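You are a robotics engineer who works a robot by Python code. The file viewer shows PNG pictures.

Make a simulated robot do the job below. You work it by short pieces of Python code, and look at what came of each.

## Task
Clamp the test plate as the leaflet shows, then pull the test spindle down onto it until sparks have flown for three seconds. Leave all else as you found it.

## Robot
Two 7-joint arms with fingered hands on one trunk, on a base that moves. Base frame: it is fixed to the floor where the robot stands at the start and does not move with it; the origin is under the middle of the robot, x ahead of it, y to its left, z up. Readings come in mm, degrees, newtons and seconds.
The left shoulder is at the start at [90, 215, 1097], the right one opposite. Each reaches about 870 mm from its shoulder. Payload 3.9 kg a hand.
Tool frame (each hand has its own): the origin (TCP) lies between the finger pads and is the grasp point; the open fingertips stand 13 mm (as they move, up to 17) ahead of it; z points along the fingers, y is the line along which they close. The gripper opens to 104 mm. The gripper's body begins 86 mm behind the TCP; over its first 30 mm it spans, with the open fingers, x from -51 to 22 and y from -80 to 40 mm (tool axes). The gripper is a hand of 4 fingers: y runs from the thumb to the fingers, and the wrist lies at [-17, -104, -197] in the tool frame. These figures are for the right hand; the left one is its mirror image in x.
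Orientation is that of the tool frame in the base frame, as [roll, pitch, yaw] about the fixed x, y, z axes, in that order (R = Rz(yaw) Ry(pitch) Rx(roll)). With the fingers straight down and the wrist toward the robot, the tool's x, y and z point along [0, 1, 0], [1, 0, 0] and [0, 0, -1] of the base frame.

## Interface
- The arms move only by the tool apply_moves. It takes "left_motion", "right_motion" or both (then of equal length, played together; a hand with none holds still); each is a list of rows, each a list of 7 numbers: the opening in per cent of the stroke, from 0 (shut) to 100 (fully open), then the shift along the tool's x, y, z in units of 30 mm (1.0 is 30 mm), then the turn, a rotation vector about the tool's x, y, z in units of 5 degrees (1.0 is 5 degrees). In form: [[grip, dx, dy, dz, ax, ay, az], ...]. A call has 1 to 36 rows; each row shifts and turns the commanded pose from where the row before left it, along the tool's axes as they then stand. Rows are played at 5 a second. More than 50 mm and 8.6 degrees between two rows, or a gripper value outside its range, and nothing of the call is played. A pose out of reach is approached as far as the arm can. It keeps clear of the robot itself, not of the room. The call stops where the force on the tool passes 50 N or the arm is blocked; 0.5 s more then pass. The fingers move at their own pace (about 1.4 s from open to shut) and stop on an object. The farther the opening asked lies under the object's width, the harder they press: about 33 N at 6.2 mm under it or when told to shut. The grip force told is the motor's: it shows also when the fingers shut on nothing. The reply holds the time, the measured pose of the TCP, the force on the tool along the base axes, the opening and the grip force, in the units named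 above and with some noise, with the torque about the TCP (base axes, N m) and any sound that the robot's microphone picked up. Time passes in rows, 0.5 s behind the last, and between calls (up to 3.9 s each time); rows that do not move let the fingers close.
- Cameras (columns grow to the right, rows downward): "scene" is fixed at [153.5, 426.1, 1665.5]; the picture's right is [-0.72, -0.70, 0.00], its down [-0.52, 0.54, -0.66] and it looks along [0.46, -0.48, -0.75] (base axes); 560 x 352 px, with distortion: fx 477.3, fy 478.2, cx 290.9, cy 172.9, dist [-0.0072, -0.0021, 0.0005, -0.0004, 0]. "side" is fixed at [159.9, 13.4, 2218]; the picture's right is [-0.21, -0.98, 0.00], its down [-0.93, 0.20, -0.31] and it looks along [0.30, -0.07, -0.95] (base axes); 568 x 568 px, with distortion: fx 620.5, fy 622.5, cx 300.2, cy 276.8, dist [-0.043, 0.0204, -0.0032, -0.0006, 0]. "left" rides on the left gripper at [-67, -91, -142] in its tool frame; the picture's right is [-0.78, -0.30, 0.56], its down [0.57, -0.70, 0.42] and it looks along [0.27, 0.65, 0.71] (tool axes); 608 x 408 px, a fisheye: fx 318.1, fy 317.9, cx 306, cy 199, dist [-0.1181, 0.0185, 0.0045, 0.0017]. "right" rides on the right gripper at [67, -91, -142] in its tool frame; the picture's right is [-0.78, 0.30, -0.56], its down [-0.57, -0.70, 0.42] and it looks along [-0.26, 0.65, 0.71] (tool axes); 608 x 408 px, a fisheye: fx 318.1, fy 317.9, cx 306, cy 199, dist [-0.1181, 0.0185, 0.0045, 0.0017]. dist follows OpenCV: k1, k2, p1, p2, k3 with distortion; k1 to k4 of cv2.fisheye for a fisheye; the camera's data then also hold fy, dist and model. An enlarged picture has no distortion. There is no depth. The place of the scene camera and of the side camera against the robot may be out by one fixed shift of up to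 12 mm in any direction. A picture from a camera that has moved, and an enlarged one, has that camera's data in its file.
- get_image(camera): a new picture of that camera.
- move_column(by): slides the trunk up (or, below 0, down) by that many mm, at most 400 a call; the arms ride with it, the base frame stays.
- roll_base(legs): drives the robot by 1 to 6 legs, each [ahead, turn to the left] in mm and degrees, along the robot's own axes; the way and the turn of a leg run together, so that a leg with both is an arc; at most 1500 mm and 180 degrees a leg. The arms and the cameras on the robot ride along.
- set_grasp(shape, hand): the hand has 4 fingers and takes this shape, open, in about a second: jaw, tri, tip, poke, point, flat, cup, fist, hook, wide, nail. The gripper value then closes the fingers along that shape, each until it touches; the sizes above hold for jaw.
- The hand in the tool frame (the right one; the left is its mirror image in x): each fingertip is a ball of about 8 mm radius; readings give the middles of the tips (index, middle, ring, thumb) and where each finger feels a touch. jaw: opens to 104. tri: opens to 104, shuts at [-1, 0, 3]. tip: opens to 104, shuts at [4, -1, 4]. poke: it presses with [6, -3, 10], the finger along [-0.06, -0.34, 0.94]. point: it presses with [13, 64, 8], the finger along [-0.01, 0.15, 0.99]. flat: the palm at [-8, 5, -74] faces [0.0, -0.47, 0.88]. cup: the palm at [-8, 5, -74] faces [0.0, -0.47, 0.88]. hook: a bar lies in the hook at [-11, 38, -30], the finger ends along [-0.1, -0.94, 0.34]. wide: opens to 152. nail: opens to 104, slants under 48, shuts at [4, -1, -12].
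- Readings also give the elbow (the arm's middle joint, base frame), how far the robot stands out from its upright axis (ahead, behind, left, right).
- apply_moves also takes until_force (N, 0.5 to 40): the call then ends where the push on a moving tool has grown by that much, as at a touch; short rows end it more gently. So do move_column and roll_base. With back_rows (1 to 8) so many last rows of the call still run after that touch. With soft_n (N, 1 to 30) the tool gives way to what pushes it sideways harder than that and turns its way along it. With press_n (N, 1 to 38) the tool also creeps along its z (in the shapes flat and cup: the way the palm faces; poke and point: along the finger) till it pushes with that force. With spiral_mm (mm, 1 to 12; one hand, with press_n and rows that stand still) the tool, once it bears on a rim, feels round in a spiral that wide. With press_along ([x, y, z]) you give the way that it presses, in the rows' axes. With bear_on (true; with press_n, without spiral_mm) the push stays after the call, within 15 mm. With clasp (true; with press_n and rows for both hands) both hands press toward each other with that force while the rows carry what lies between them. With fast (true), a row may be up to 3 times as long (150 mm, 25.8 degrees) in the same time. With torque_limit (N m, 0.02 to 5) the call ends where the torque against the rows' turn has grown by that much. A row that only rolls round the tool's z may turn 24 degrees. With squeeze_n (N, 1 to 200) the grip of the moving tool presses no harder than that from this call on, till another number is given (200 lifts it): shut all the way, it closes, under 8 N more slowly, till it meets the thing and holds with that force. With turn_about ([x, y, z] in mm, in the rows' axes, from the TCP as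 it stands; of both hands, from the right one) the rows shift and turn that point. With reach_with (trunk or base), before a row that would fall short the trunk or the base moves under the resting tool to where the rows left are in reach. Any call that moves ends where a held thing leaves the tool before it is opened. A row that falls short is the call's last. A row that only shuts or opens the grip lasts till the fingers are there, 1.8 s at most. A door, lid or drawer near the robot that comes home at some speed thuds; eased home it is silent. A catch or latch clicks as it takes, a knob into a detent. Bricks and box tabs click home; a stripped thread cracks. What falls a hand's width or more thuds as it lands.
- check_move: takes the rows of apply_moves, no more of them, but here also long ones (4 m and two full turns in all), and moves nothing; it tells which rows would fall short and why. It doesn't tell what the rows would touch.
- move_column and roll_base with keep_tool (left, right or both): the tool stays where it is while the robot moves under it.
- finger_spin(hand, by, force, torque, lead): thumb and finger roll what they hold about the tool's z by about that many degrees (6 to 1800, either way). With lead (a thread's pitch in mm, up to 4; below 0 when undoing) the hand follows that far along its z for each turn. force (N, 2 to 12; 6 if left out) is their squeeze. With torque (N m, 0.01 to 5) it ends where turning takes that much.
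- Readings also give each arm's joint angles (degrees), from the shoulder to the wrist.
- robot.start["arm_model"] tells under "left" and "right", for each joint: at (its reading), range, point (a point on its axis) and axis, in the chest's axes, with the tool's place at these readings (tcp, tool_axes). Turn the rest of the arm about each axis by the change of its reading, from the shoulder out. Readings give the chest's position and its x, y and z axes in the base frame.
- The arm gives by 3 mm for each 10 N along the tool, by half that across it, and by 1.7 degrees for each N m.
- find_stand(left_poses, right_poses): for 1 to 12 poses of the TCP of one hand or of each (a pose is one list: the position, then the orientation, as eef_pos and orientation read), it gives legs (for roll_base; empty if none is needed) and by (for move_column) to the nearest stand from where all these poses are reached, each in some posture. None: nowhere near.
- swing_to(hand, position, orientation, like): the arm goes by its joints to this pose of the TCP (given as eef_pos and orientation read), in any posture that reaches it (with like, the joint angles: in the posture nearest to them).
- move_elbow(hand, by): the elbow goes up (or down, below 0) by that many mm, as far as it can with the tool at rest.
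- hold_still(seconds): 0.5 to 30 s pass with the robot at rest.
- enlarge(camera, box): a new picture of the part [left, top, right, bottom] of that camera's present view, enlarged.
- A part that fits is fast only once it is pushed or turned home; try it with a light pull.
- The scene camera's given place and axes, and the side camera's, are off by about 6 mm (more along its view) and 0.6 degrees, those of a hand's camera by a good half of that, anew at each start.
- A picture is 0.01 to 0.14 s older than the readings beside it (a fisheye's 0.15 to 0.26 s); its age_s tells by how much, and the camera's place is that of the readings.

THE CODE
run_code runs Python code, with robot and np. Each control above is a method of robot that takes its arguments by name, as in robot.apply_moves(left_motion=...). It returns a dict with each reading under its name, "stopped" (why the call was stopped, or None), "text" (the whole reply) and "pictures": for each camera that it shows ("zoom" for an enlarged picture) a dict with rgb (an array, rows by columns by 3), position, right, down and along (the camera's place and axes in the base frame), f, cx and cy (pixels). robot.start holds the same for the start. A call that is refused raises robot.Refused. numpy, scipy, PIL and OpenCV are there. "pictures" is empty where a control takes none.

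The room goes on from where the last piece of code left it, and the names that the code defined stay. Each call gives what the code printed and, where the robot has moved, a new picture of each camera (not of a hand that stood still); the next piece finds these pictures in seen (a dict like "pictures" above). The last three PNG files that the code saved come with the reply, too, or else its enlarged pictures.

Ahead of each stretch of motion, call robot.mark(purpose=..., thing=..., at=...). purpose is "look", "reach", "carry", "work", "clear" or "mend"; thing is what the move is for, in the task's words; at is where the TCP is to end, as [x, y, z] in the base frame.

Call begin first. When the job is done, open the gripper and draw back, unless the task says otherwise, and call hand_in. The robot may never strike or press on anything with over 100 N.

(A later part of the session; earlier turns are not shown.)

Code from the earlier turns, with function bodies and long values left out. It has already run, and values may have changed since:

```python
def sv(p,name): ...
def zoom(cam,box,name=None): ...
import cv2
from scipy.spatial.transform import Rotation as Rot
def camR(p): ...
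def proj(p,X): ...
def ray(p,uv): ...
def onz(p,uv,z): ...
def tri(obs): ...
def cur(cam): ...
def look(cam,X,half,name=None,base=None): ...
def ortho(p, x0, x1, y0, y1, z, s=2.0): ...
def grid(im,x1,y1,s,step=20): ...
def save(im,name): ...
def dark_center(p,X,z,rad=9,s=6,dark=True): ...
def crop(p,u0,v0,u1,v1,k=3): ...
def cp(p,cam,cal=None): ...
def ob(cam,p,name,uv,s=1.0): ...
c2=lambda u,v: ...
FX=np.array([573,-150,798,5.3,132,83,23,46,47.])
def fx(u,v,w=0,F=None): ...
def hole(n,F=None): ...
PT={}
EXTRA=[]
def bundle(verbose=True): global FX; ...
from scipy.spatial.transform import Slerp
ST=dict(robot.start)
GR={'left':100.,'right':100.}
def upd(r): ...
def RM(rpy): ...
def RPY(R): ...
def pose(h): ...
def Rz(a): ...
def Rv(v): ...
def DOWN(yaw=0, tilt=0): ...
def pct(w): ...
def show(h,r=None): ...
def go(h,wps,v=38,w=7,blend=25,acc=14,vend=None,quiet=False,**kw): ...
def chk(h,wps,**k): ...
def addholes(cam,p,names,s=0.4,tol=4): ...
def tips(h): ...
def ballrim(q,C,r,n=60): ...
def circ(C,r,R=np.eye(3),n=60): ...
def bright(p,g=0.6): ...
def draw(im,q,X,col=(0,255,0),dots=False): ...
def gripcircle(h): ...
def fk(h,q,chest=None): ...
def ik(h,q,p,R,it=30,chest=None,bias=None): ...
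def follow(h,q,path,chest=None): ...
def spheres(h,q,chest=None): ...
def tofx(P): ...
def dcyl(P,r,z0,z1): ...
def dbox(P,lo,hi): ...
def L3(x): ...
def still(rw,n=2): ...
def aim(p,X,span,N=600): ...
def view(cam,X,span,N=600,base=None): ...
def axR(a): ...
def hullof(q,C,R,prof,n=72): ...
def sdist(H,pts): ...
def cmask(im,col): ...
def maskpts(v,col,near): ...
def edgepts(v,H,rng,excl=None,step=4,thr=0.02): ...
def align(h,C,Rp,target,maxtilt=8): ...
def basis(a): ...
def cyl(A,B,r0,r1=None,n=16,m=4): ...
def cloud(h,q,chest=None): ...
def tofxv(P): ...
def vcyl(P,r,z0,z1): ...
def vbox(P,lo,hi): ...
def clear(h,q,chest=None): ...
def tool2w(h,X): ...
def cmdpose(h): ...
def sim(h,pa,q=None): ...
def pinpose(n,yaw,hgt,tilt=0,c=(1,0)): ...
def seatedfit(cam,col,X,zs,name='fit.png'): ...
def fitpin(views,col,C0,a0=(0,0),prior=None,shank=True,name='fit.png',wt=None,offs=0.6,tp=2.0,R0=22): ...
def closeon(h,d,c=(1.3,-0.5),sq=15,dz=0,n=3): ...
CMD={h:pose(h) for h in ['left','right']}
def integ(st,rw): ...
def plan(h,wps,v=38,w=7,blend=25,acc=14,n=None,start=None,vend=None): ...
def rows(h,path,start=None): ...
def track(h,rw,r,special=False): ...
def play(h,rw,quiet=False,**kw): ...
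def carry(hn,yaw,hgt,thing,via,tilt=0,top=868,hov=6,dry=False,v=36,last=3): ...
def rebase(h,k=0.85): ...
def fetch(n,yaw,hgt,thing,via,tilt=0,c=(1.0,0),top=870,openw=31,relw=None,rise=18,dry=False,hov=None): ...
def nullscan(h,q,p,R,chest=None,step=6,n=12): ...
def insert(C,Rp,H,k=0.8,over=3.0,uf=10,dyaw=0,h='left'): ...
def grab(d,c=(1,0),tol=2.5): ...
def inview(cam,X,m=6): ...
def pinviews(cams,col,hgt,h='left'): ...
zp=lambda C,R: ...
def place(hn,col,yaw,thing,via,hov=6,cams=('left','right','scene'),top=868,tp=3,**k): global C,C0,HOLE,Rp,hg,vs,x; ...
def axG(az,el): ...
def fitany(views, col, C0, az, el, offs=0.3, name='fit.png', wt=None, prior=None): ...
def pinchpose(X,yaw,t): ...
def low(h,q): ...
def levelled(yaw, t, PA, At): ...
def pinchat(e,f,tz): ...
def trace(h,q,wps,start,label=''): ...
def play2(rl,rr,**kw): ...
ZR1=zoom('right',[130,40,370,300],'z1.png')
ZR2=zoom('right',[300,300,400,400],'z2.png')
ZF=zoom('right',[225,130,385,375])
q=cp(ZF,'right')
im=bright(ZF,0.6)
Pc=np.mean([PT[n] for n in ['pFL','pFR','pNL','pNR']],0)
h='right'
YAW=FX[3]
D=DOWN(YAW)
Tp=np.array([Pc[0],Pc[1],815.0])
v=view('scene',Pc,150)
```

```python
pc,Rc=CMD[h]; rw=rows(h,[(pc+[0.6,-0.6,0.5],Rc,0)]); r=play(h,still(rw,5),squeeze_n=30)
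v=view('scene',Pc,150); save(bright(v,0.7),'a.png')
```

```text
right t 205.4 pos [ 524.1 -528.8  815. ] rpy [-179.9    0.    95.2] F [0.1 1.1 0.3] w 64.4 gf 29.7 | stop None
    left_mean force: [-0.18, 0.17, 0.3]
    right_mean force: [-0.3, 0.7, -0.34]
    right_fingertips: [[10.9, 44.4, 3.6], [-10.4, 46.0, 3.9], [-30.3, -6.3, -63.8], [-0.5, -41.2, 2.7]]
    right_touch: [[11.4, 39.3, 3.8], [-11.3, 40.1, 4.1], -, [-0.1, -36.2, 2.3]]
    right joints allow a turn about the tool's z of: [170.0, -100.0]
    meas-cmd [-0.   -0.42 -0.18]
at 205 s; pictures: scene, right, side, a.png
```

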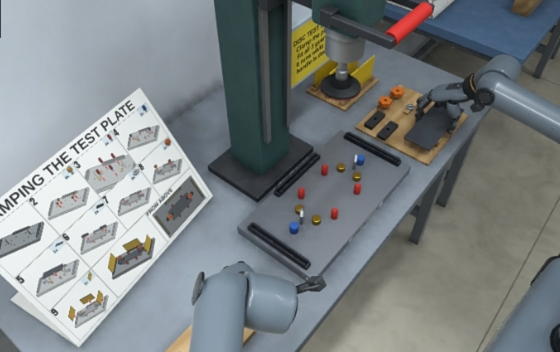

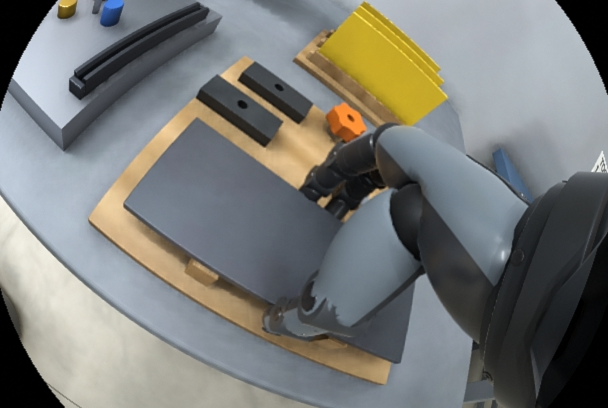

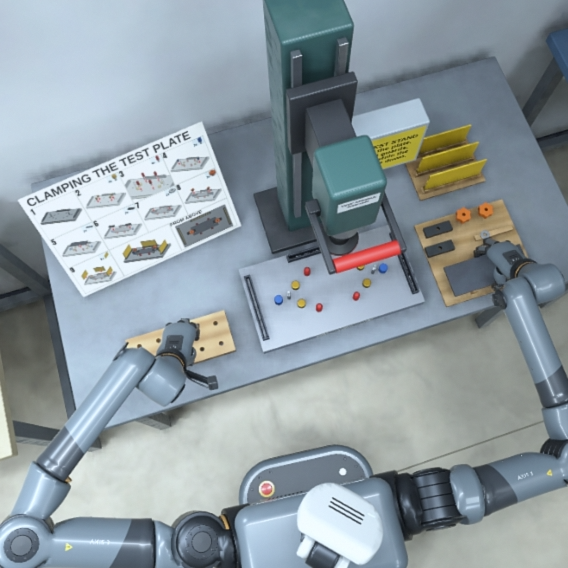

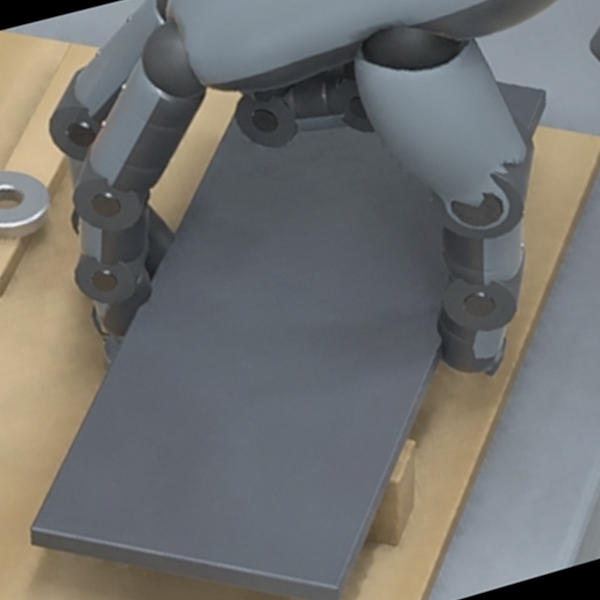

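```python
robot.mark(purpose='carry',thing='test plate',at=L3(fx(0,0,20.4)))
pg,Rg=pose(h); PLT=Rg.T@(Pc-pg)
pc,Rc=CMD[h]; r=go(h,[(pc+[0,0,37],Rc,0)],v=8,acc=3)
def boxpts(c,R,half):
    s=np.array([[a,b,d] for a in(-1,1) for b in(-1,1) for d in(-1,1)]); return c+(s*half)@R.T
def drawbox(im,q,c,R,half,col=(0,255,0)):
    P=boxpts(c,R,np.array(half))
    for i in range(8):
        for k in(1,2,4):
            if i<i^k: draw(im,q,np.linspace(P[i],P[i^k],8),col)
    return im
def FR(a=None): a=np.radians(FX[3] if a is None else a); return np.array([[np.sin(a),np.cos(a),0],[-np.cos(a),np.sin(a),0],[0,0,1]])
p,R=pose(h); ims=[]
for cm in ['right','scene']:
    v=view(cm,p+R@PLT+[0,40,0],190); im=bright(v,0.7); drawbox(im,v,p+R@PLT-[0,0,3],R@Rg.T@FR(),[100,38,3]); ims.append(im)
save(np.hstack(ims),'a.png')
```

```text
right t 207.7 pos [ 524.7 -528.2  852.2] rpy [180.   -0.1  95.3] F [ 0.8 -0.2 -7.8] w 63.9 gf 29.7 | stop None
    right_fingertips: [[10.9, 44.4, 3.6], [-10.4, 46.0, 3.9], [-29.8, -3.9, -65.2], [0.1, -41.1, 2.9]]
    right_touch: [[11.2, 40.7, 3.8], [-10.5, 40.0, 3.4], -, [0.3, -35.9, 3.5]]
    right joints allow a turn about the tool's z of: [190.0, -90.0]
    meas-cmd [0.6  0.18 0.02]
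at 208 s; pictures: scene, right, side, a.png
```

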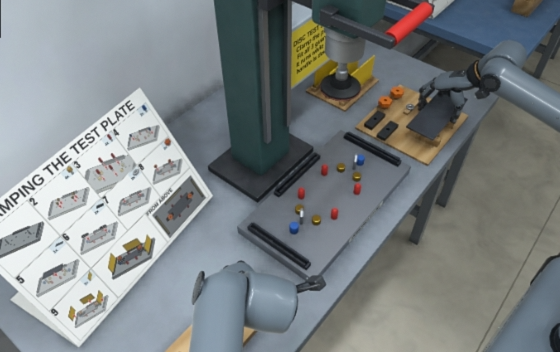

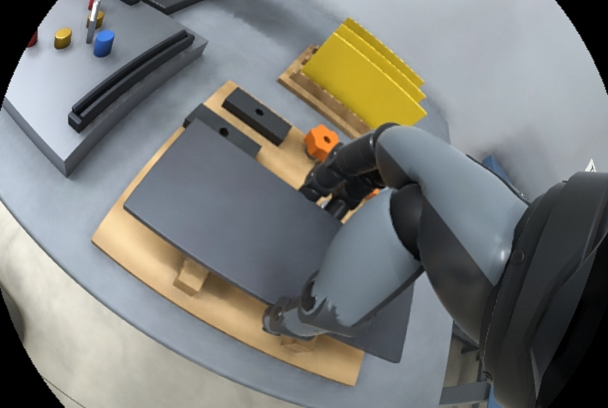

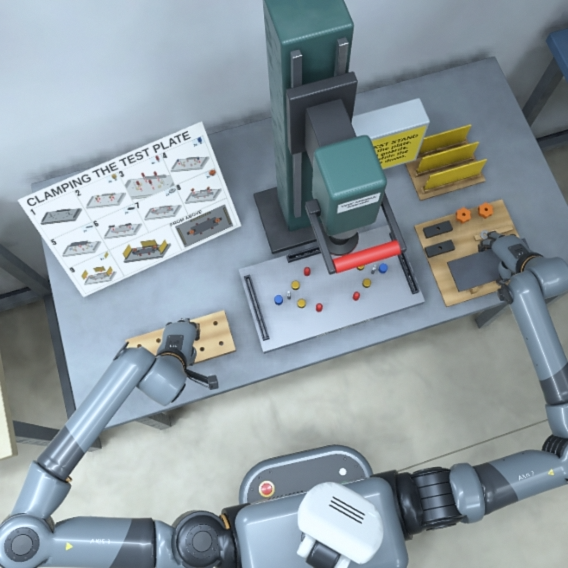

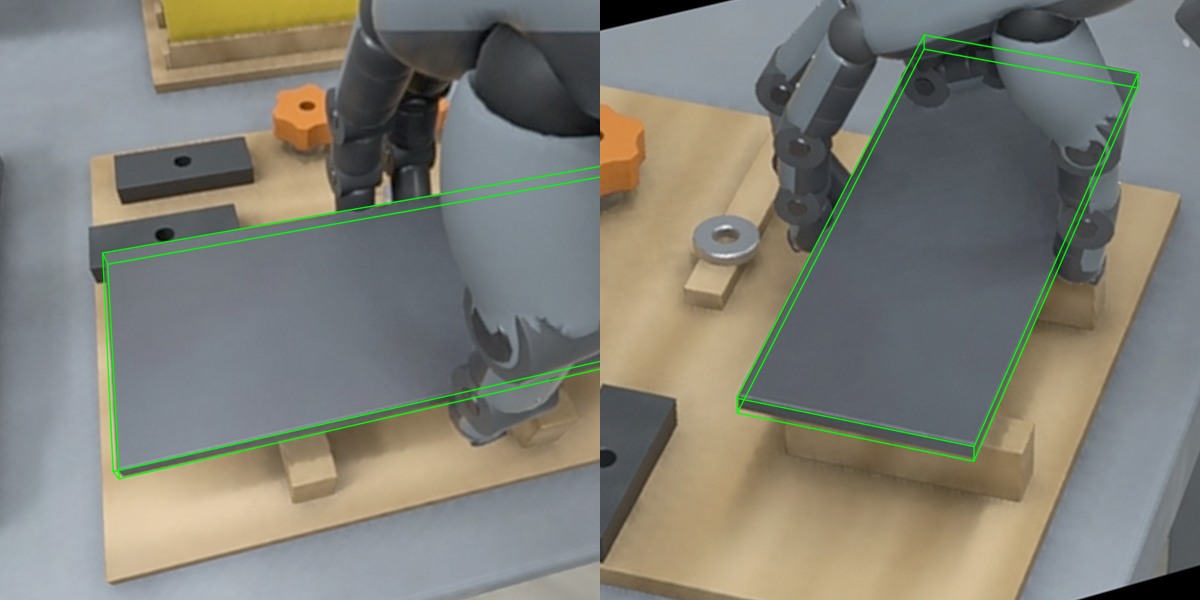

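```python
pc,Rc=CMD[h]; D=DOWN(YAW)
def TforPlate(u,v,w): return fx(u,v,w)-D@PLT     # w: height of plate top over fixture
pa=plan(h,[(TforPlate(330,-86,48),D,0),(TforPlate(20,-86,48),D,0),(TforPlate(0,-50,46),D,0)],v=26,acc=5,blend=[20,26],vend=3); print(len(pa),sim(h,pa))
r=play(h,still(rows(h,pa),2))
p,R=pose(h); print(tofx(p+R@PLT)); ims=[]
for cm in ['side','scene','left']:
    v=view(cm,fx(0,-30,40),280); im=bright(v,0.7); drawbox(im,v,p+R@PLT-[0,0,3],R@Rg.T@FR(),[100,38,3]); save(im,cm+'.png')
```

```text
20 ('clear', (81, 'wrist', 'disc'), 'ikerr', np.float64(0.0), 'q', array([ 45.,  71., -39., 136.,  53., -83.,  65.]))
right t 212.2 pos [ 519.  -156.8  851. ] rpy [180.    0.   95.3] F [-1.   0.1 -7.4] w 63.9 gf 29.8 | stop None
    left_mean force: [-0.54, 0.27, -0.11]
    right_mean force: [0.24, -0.09, -7.36]
    right_fingertips: [[10.9, 44.4, 3.6], [-10.4, 46.0, 3.9], [-29.8, -3.9, -65.2], [0.1, -41.1, 2.9]]
    right_touch: [[10.9, 40.1, 4.3], [-11.5, 39.3, 4.6], -, [0.5, -36.2, 3.2]]
    right joints allow a turn about the tool's z of: [100.0, -230.0]
    meas-cmd [-1.26 -0.24 -0.01]
[  0.12 -51.27 850.59]
at 212 s; pictures: scene, right, side, side.png, scene.png, left.png
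```

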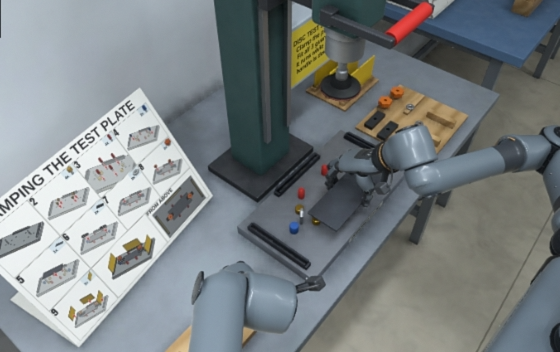

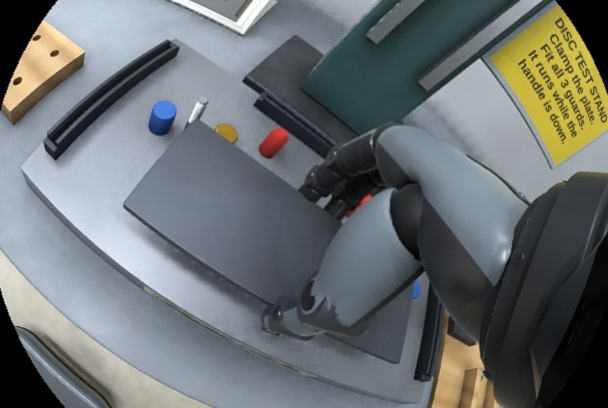

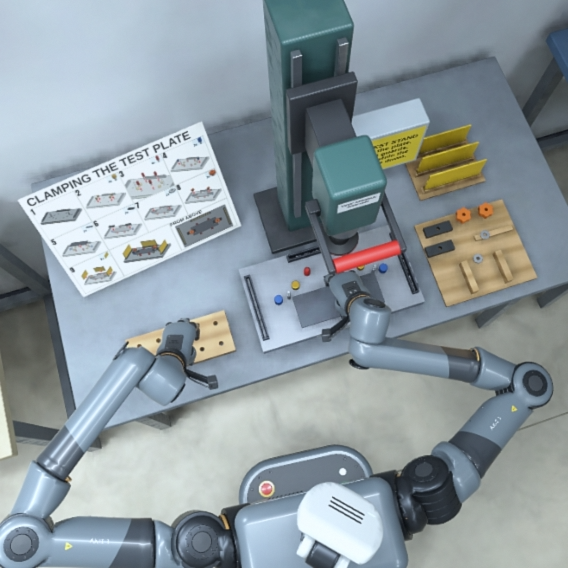

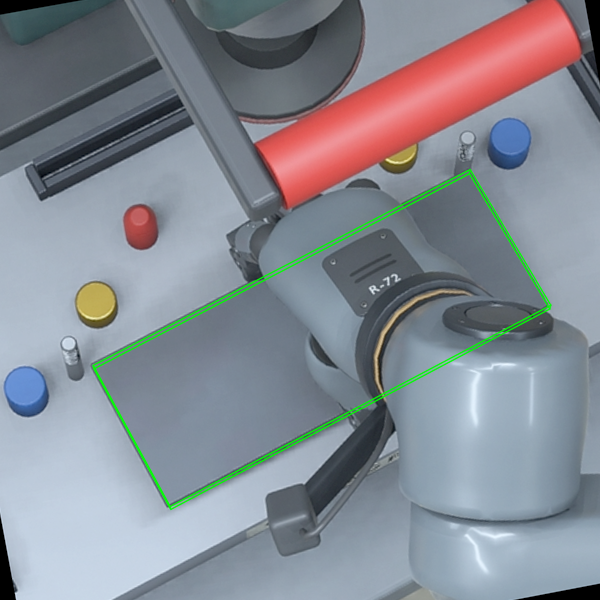

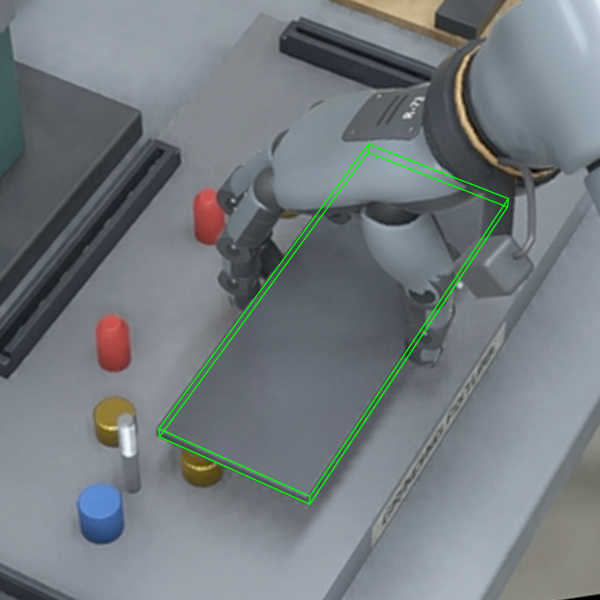

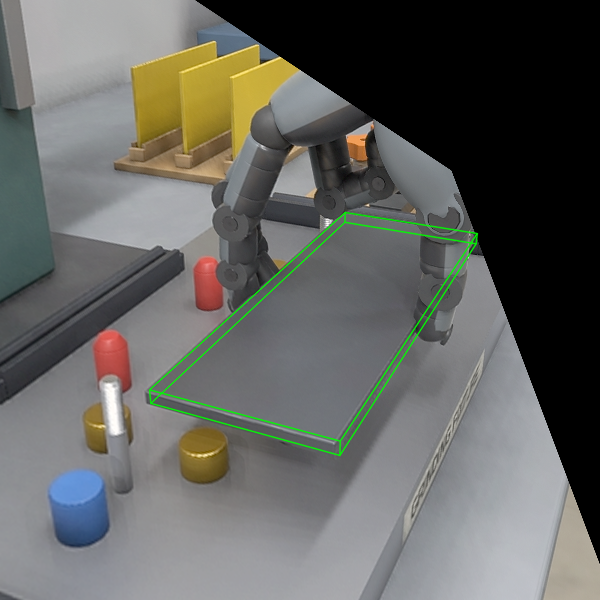

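```python
def orthoF(cam,u,v,z,half=25,s=10,base=None):
    """view rectified on plane z in fixture axes: right=+u, up=+v"""
    X=fx(u,v,z-FX[2]); vw=view(cam,X,half*2.6,base=base); q=cp(vw['src'],cam)
    n=int(2*half*s); uu,vv=np.meshgrid((np.arange(n)-n/2)/s,-(np.arange(n)-n/2)/s)
    P=X+np.c_[uu.ravel(),vv.ravel(),np.zeros(n*n)]@FR().T; uv=proj(q,P).astype(np.float32).reshape(n,n,2)
    im=cv2.remap(bright(q,0.7),uv[...,0],uv[...,1],cv2.INTER_CUBIC)
    for k in range(-half,half+1,5):
        c=int(n/2+k*s); cv2.line(im,(c,0),(c,6),(255,0,0),1); cv2.line(im,(0,c),(6,c),(255,0,0),1)
        if k%10==0: cv2.putText(im,'%g'%(u+k),(c-12,18),0,0.35,(255,0,0),1); cv2.putText(im,'%g'%(v-k),(8,c+4),0,0.35,(255,0,0),1)
    return im
save(np.vstack([np.hstack([orthoF('side',s_*102,-8,z_,20) for s_ in(-1,1)]) for z_ in (850.6,855.1)]),'a.png')
save(np.hstack([orthoF('right',-102,-8,z_,20) for z_ in (850.6,855.1)]),'b.png')
```

```text
at 212 s; pictures: a.png, b.png
```

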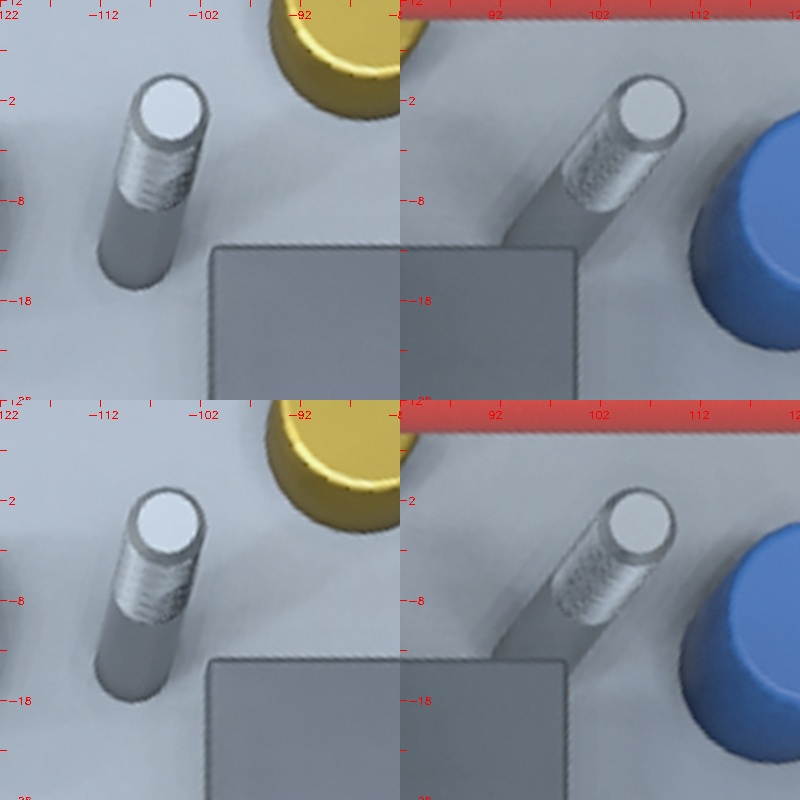

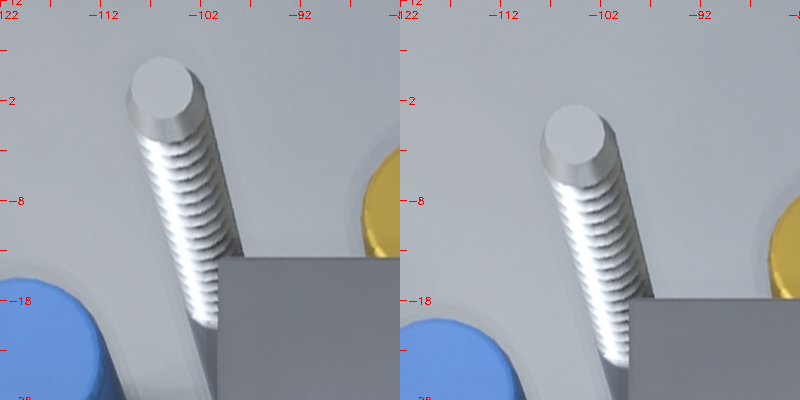

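```python
p,R=pose(h); Tc=p+FR()@np.array([1.0,50.4,0]); rebase(h,0.6); pc,Rc=CMD[h]
pa=plan(h,[(p+FR()@np.array([1.0,7,-1]),Rc,0),(Tc-[0,0,8],Rc,0)],v=5,acc=3,blend=3,vend=2)
r=play(h,rows(h,pa),until_force=5); print('err',FR().T@(pose(h)[0]-Tc))
zt=FX[2]+46+pose(h)[0][2]-p[2]; print(zt)
save(np.hstack([orthoF('side',-102,20,zt,25,8),orthoF('side',-46,42,834,25,8),orthoF('side',102,0,zt,25,8)]),'a.png')
```

```text
right t 214.8 pos [ 567.6 -151.1  843.2] rpy [180.    0.   95.3] F [ 0.3 -0.1 -7.3] w 64.4 gf 29.8 | stop None
    right_fingertips: [[10.9, 44.4, 3.6], [-10.4, 46.0, 3.9], [-29.8, -3.9, -65.2], [-1.0, -41.1, 3.3]]
    right_touch: [[10.9, 39.4, 4.5], [-10.7, 40.6, 4.1], -, [-0.8, -36.1, 3.4]]
    right joints allow a turn about the tool's z of: [150.0, -220.0]
    meas-cmd [-1.68  2.06  0.2 ]
err [-2.21 -1.48 -7.8 ]
842.8036839357169
at 215 s; pictures: scene, right, side, a.png
```

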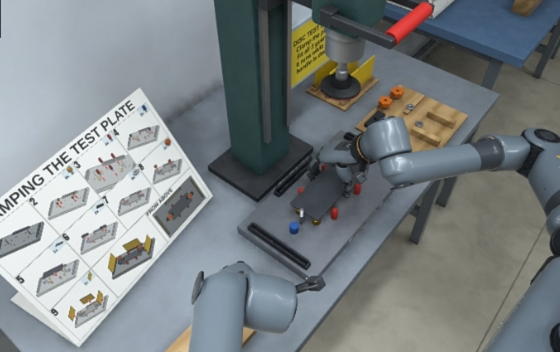

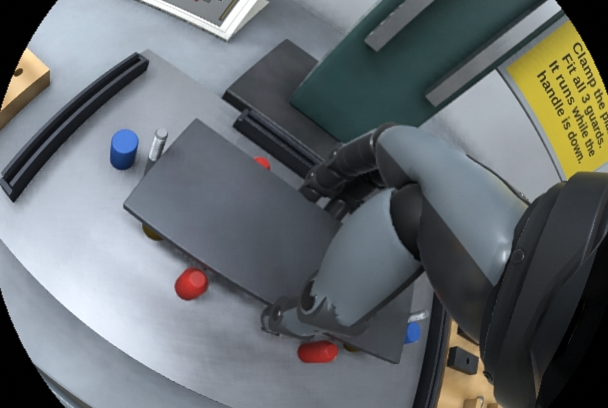

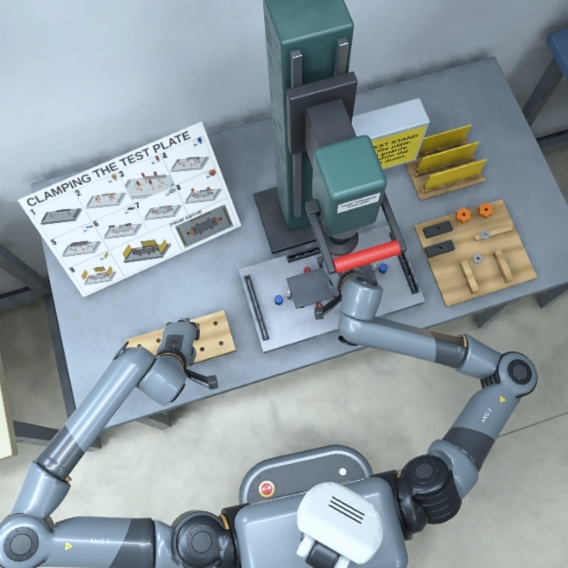

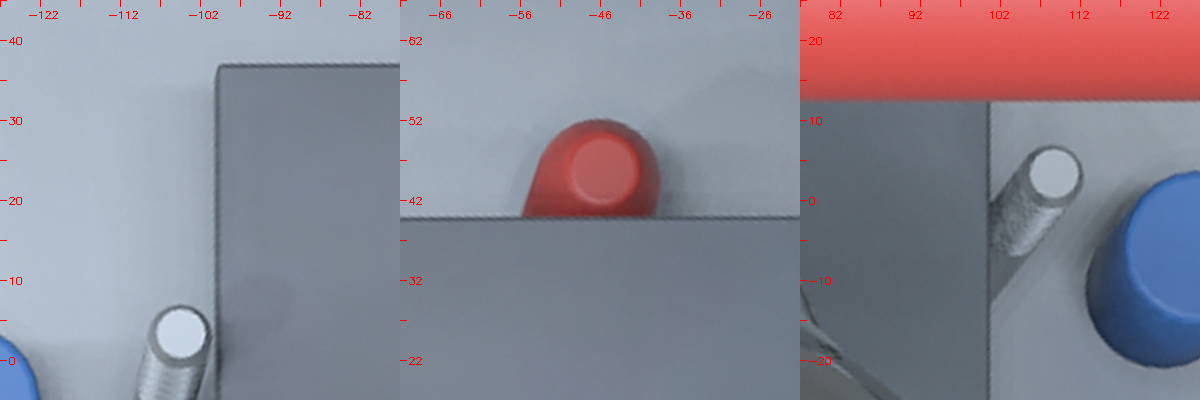

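```python
pc,Rc=CMD[h]; e=FR()@np.array([0.2,0.7,0]); p=pose(h)[0]
pa=[(pc+e*min(1,z_/3)-[0,0,z_],Rc,0) for z_ in [2,5,8,11,14,16,17.5,19,20.5,22]]
r=play(h,rows(h,pa),until_force=10); print('down',p[2]-pose(h)[0][2])
save(np.hstack([orthoF('side',-102,20,824.6,25,8),orthoF('side',-46,42,824.6,25,8),orthoF('side',102,0,824.6,25,8)]),'a.png')
v=view('left',fx(-90,0,20),130); save(bright(v,0.7),'b.png')
```

```text
right t 217.0 pos [ 569.8 -153.7  824. ] rpy [179.9  -0.1  95.2] F [0.4 0.4 0.3] w 64.4 gf 29.9 | stop None
    right_fingertips: [[10.9, 44.4, 3.6], [-10.4, 46.0, 3.9], [-29.8, -3.9, -65.2], [-1.0, -41.1, 3.3]]
    right_touch: [[10.9, 40.3, 4.3], [-10.8, 40.6, 4.9], -, [-1.4, -35.4, 2.7]]
    right joints allow a turn about the tool's z of: [110.0, -220.0]
    meas-cmd [-0.14 -0.28  2.1 ]
down 19.200000000000045
at 217 s; pictures: scene, right, side, a.png, b.png
```

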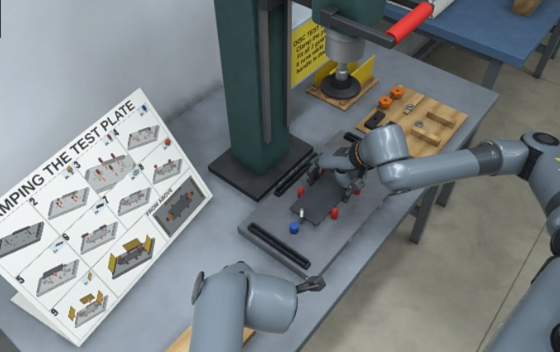

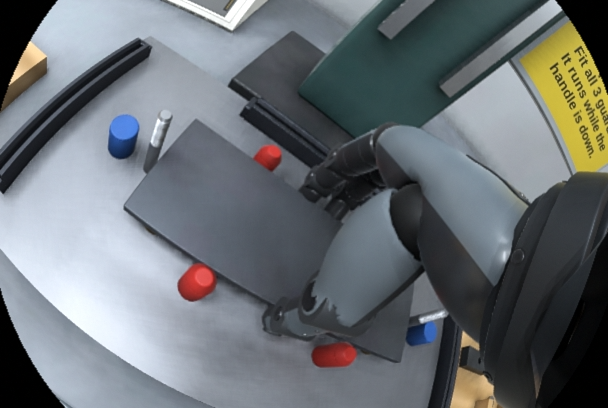

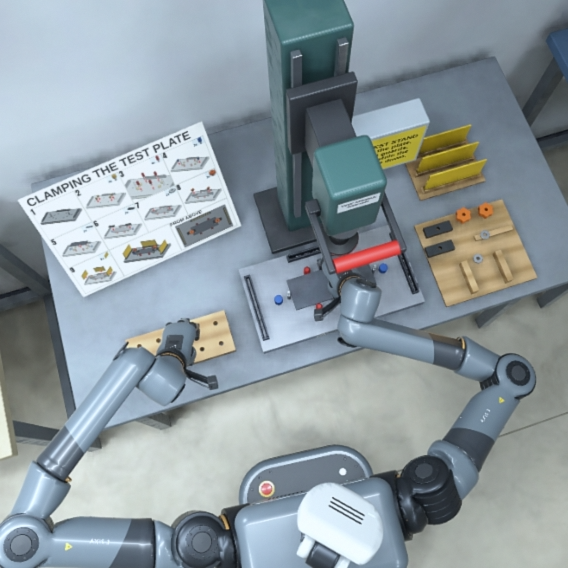

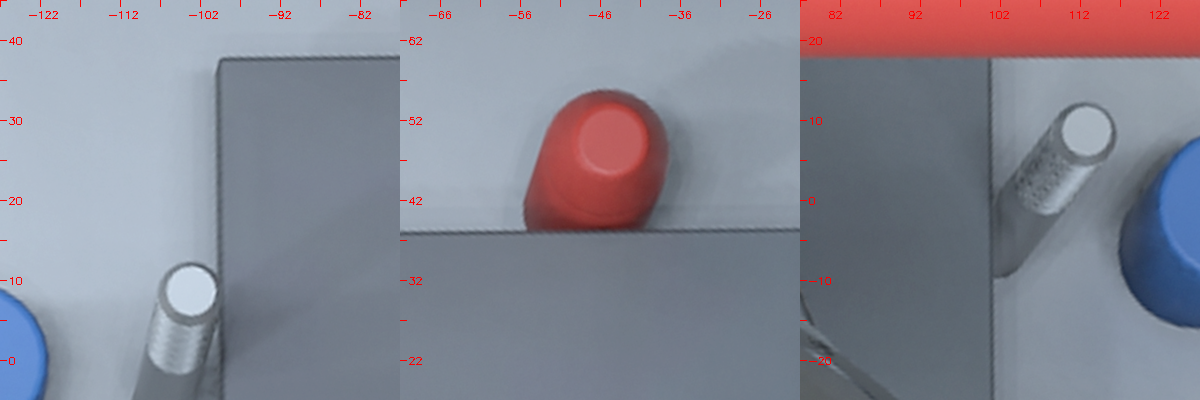

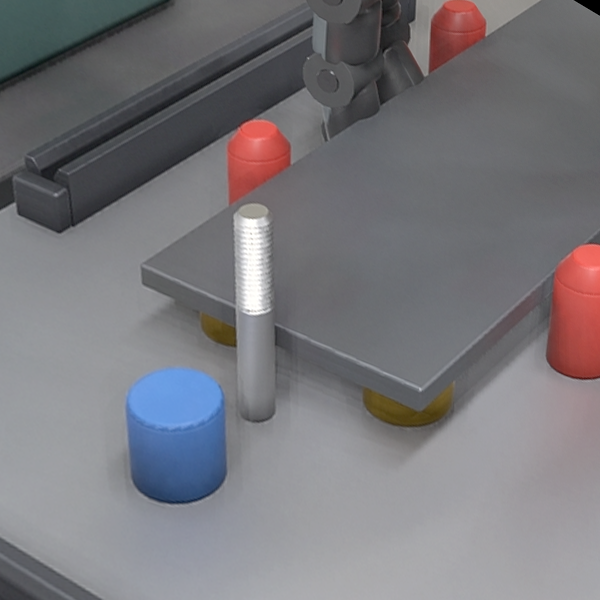

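```python
def fetchR(X,yaw,zt,openw,via,relw,rise,thing,hovz,off=(0,0),dry=False,R=None):
    h='right'; st=CMD[h]; R=DOWN(yaw) if R is None else R; T=np.array([X[0],X[1],zt])-R@np.array([off[0],off[1],0]); g=pct(openw); g1=pct(relw)
    sl=Slerp([0,1],Rot.from_matrix([st[1],R]))
    wps=[(pose(h)[0]+[0,0,rise],st[1],g1)]+[(fx(u,v_,z-FX[2]),sl(f).as_matrix(),g1 if i==0 else g) for i,(u,v_,z,f) in enumerate(via)]+[([T[0],T[1],hovz+16],R,g),([T[0],T[1],hovz],R,g)]
    g0=GR[h]; GR[h]=g1; pa=plan(h,wps,v=36,acc=8,blend=[6]+[25]*len(via)+[14],vend=4); GR[h]=g0; s=sim(h,pa); print(len(pa),s)
    rw=[[g1,0,0,0,0,0,0]]+rows(h,pa); txt=robot.check_move(right_motion=rw)['text']
    if dry or 'every row' not in txt or s[1][0]<15: print(txt[:300]); return None,None
    robot.mark(purpose='reach',thing=thing,at=L3(T))
    r=play(h,still(rw,2)); return T,R
Ts,Rs=fetchR(PT['sB'],YAW,799.8,36,[(20,-30,866,0),(140,-50,872,1)],88,34,'clamp strap',828,off=(0,2.0))
def overlay(cam,X,span,fn,g=0.7):
    v=view(cam,X,span); im=bright(v,g); fn(im,v); return im
def f(im,v):
    drawbox(im,v,PT['sB']-[0,0,6.5],FR(),[33,12,6.5]); drawbox(im,v,PT['sA']-[0,0,6.5],FR(),[33,12,6.5])
save(np.hstack([overlay(cm,PT['sB']+[15,0,5],130,f) for cm in ['right','scene']]),'a.png')
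v=view('side',fx(0,0,20),330); save(bright(v,0.9),'b.png')
```

```text
14 ('clear', (42, 'wrist', 'disc'), 'ikerr', np.float64(0.0), 'q', array([ 25.,  86., -21., 103.,  77., -58.,  20.]))
right t 222.2 pos [ 605.7 -435.1  827.8] rpy [-179.9    0.    95.2] F [0.5 0.3 0.3] w 36.6 gf 0.0 | stop None
    left_mean force: [-0.26, 0.37, -0.26]
    right_mean force: [0.06, -0.14, -0.27]
    right_fingertips: [[8.7, 26.2, 4.5], [-10.6, 26.5, 4.0], [-30.2, -7.0, -53.6], [0.0, -26.9, 3.5]]
    right joints allow a turn about the tool's z of: [170.0, -100.0]
    meas-cmd [ 0.48  0.42 -0.14]
at 222 s; pictures: scene, right, side, a.png, b.png
```

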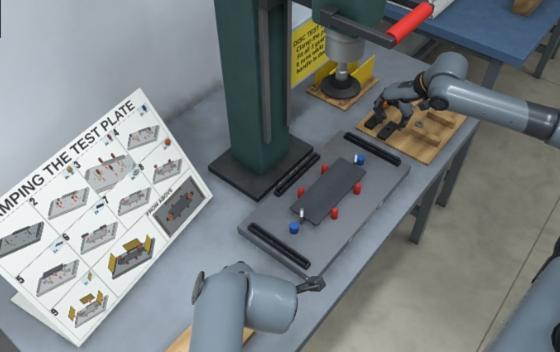

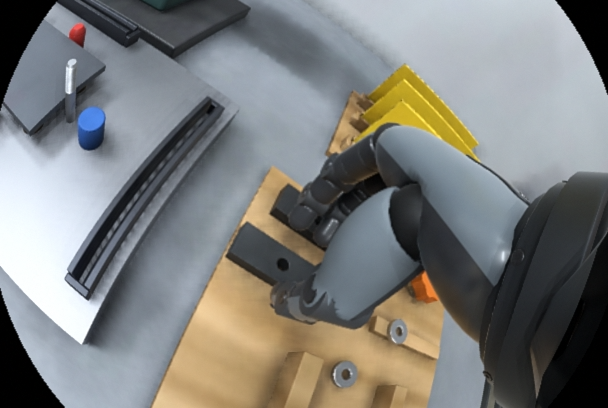

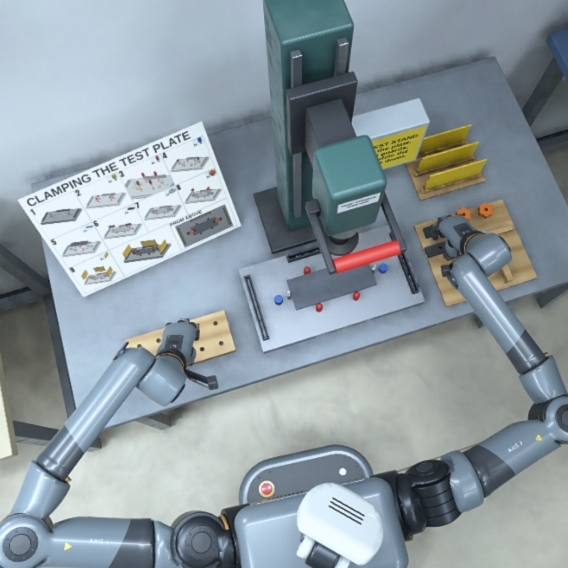

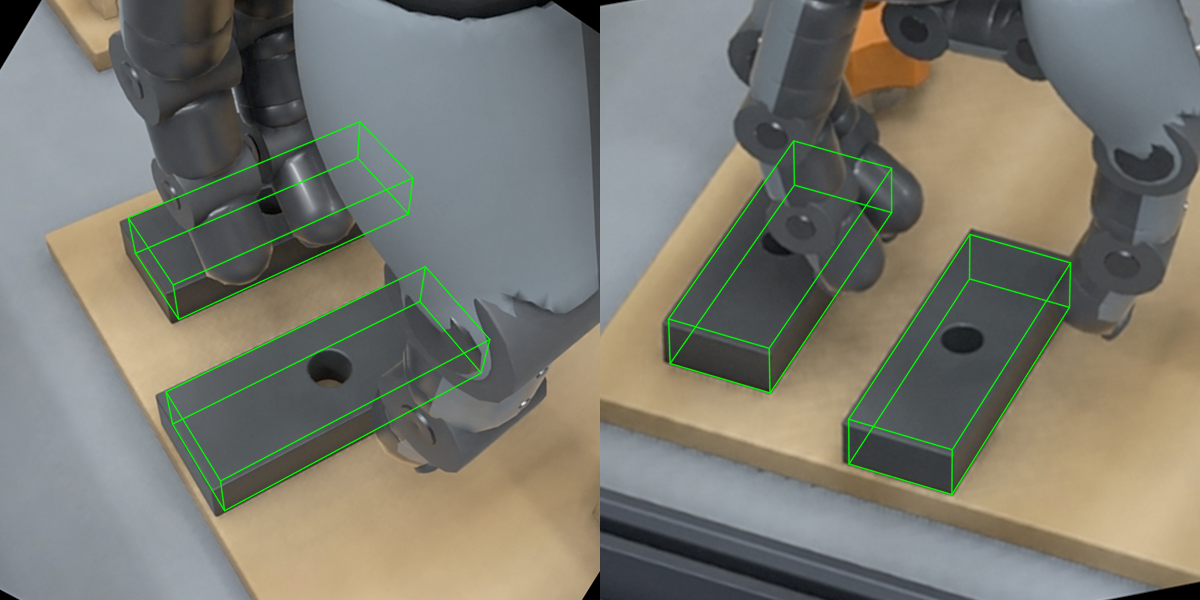

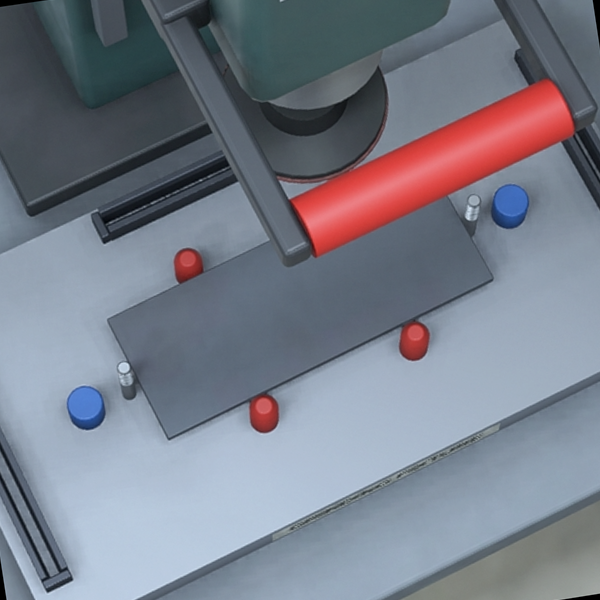

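```python
h='right'; rebase(h,0.5); Ts=np.array([PT['sB'][0],PT['sB'][1],799.8])-Rs@np.array([-0.5,0.8,0]); GR[h]=pct(32.5)
r=go(h,[(Ts,Rs,pct(32.5))],v=7,acc=4,vend=2)
d=pose(h)[0]-Ts; print(d)
if 'right_touch' not in r['text'] or np.linalg.norm(ST['right_wrist_force'])<4:
    r=play(h,[[0,0,0,0,0,0,0]]*5,squeeze_n=16)
def f(im,v): drawbox(im,v,PT['sB']-[0,0,6],FR(),[34,12.5,6])
save(np.hstack([overlay(cm,PT['sB']+[0,0,5],110,f) for cm in ['right','scene']]),'a.png')
```

```text
right t 223.6 pos [ 605.9 -435.2  803. ] rpy [179.8  -0.1  95.3] F [ 0.1 -1.6  4.7] w 30.8 gf 0.0 | stop None
    right_fingertips: [[9.2, 24.3, 3.6], [-10.7, 23.9, 3.7], [-30.1, -7.2, -52.8], [0.2, -25.0, 2.8]]
    right_touch: [-, [-11.3, 39.7, 2.3], -, -]
    right joints allow a turn about the tool's z of: [170.0, -100.0]
    meas-cmd [-0.26 -0.1   3.2 ]
[-0.26 -0.1   3.2 ]
at 224 s; pictures: scene, right, side, a.png
```

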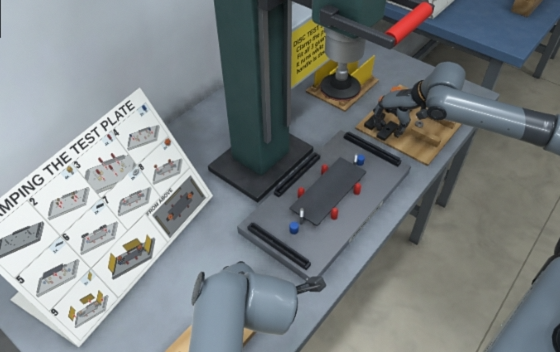

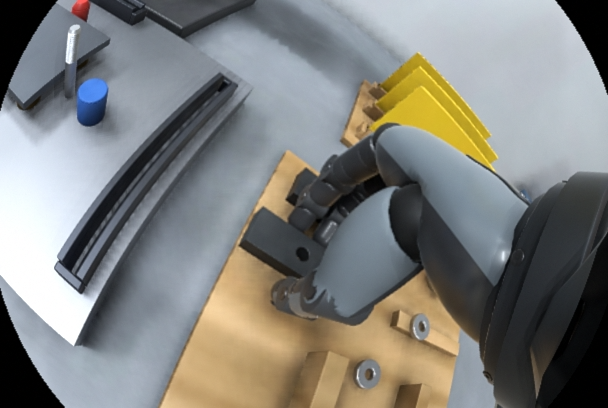

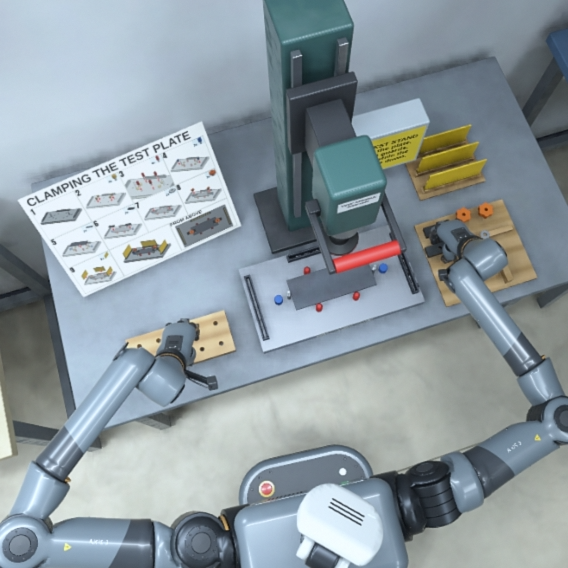

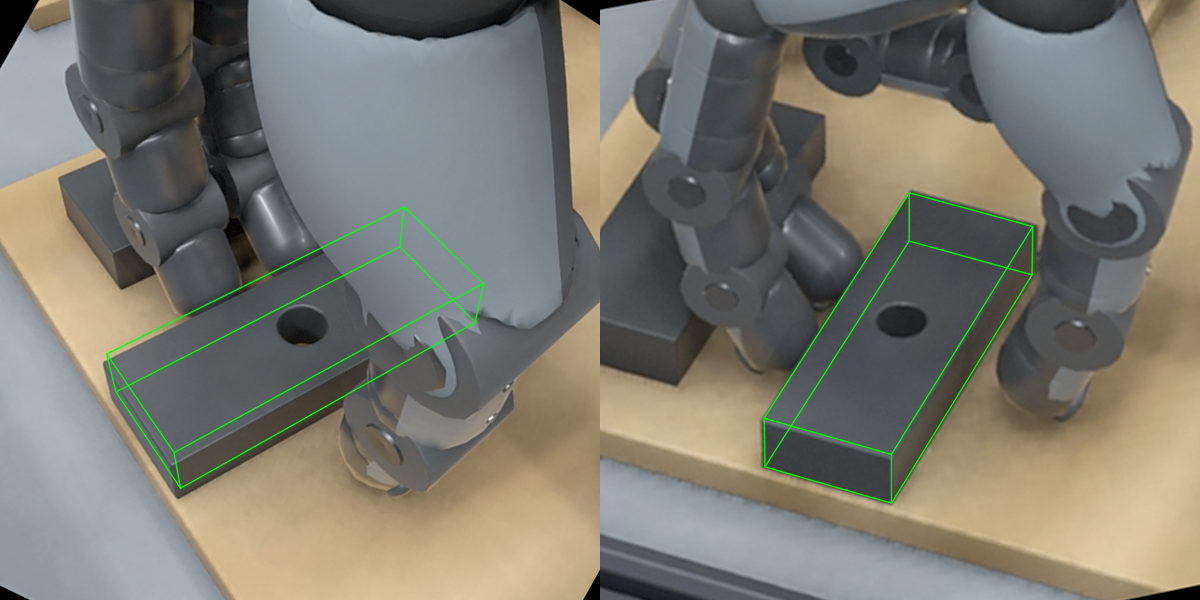

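```python
r=play(h,[[pct(32.5),0,-2.2/30,-0.5/30,0,0,0],[0,0,0,0,0,0,0]]+[[0,0,0,0,0,0,0]]*4,squeeze_n=16)
save(np.hstack([overlay(cm,PT['sB']+[0,0,5],110,f) for cm in ['right','scene']]),'a.png')
```

```text
right t 225.6 pos [ 603.2 -434.4  801.8] rpy [179.9  -0.1  95.2] F [ 0.7 -0.5  2.3] w 21.6 gf 15.7 | stop None
    left_mean force: [0.01, -0.11, -0.16]
    right_mean force: [1.04, 0.13, 2.23]
    right_fingertips: [[8.6, 19.0, 3.4], [-11.1, 20.9, 3.0], [-30.2, -6.6, -63.7], [-0.5, -18.2, 2.9]]
    right_touch: [[9.1, 15.1, 6.5], [-12.3, 14.8, 2.2], -, [0.2, -12.4, 2.3]]
    right joints allow a turn about the tool's z of: [170.0, -100.0]
    meas-cmd [-0.54  0.63  1.05]
at 226 s; pictures: scene, right, side, a.png
```

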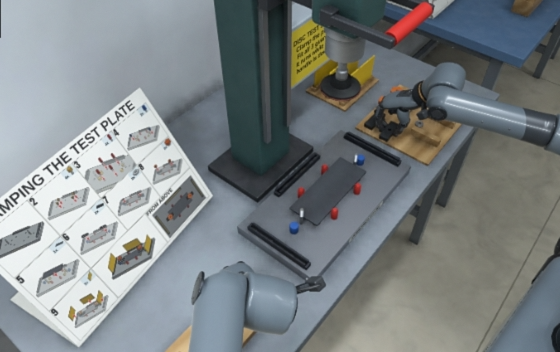

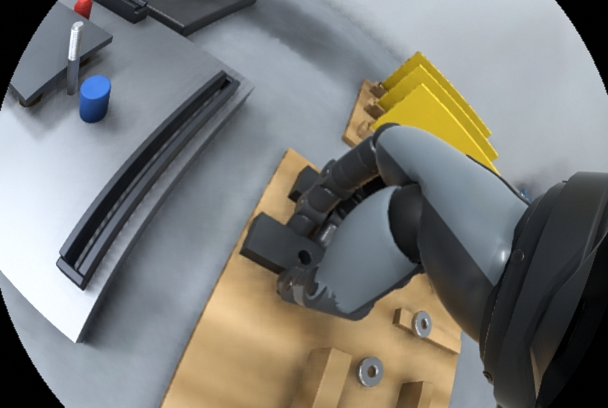

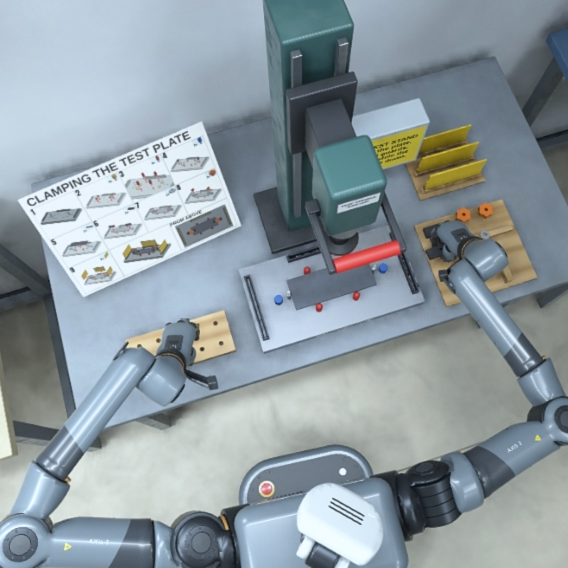

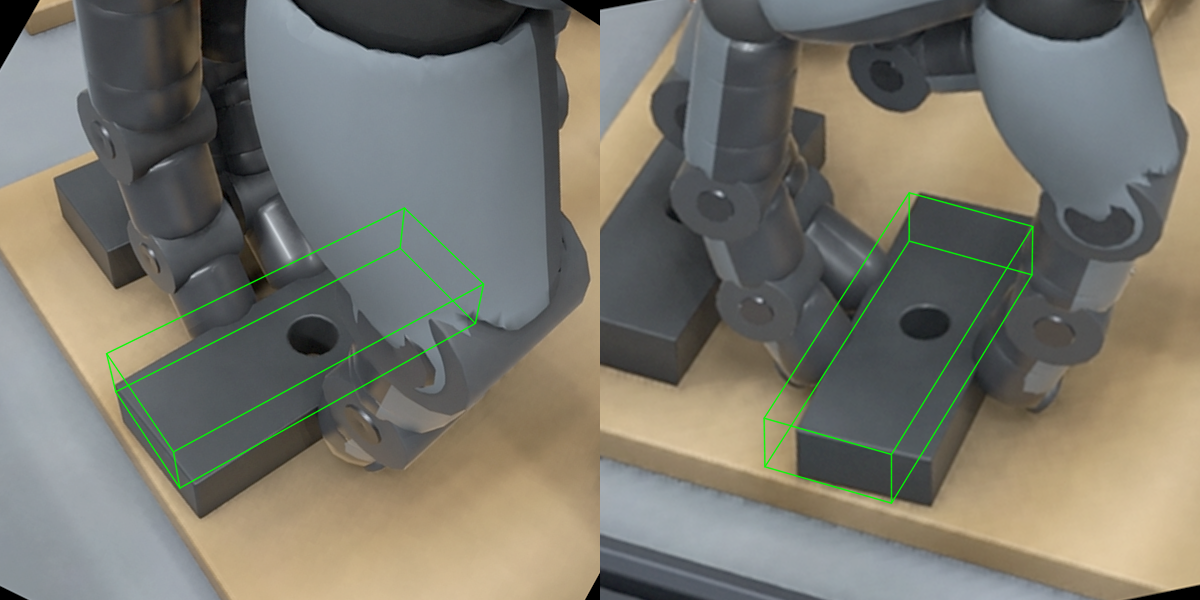

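```python
robot.mark(purpose='carry',thing='clamp strap',at=L3(fx(-105.5,0,34)))
pc,Rc=CMD[h]; r=play(h,still(rows(h,[(pc+[0,0,z_],Rc,0) for z_ in [1.5,3.5,6,8]]),1))
p,R=pose(h)
save(np.hstack([bright(view(cm,p-[0,0,6],90),0.6) for cm in ['right','scene']]),'a.png')
```

```text
right t 227.8 pos [ 604.1 -436.8  806.6] rpy [-179.8    0.    95.3] F [-0.4 -0.4 -1.3] w 21.7 gf 16.1 | stop None
    right_fingertips: [[8.0, 18.2, 4.4], [-10.9, 20.3, 2.9], [-29.6, -4.7, -64.0], [-0.5, -18.2, 2.9]]
    right_touch: [[7.8, 13.1, 4.0], [-11.8, 15.1, 3.6], -, [0.9, -12.1, 3.2]]
    right joints allow a turn about the tool's z of: [170.0, -100.0]
    meas-cmd [ 0.25 -1.24 -1.5 ]
at 228 s; pictures: scene, right, side, a.png
```

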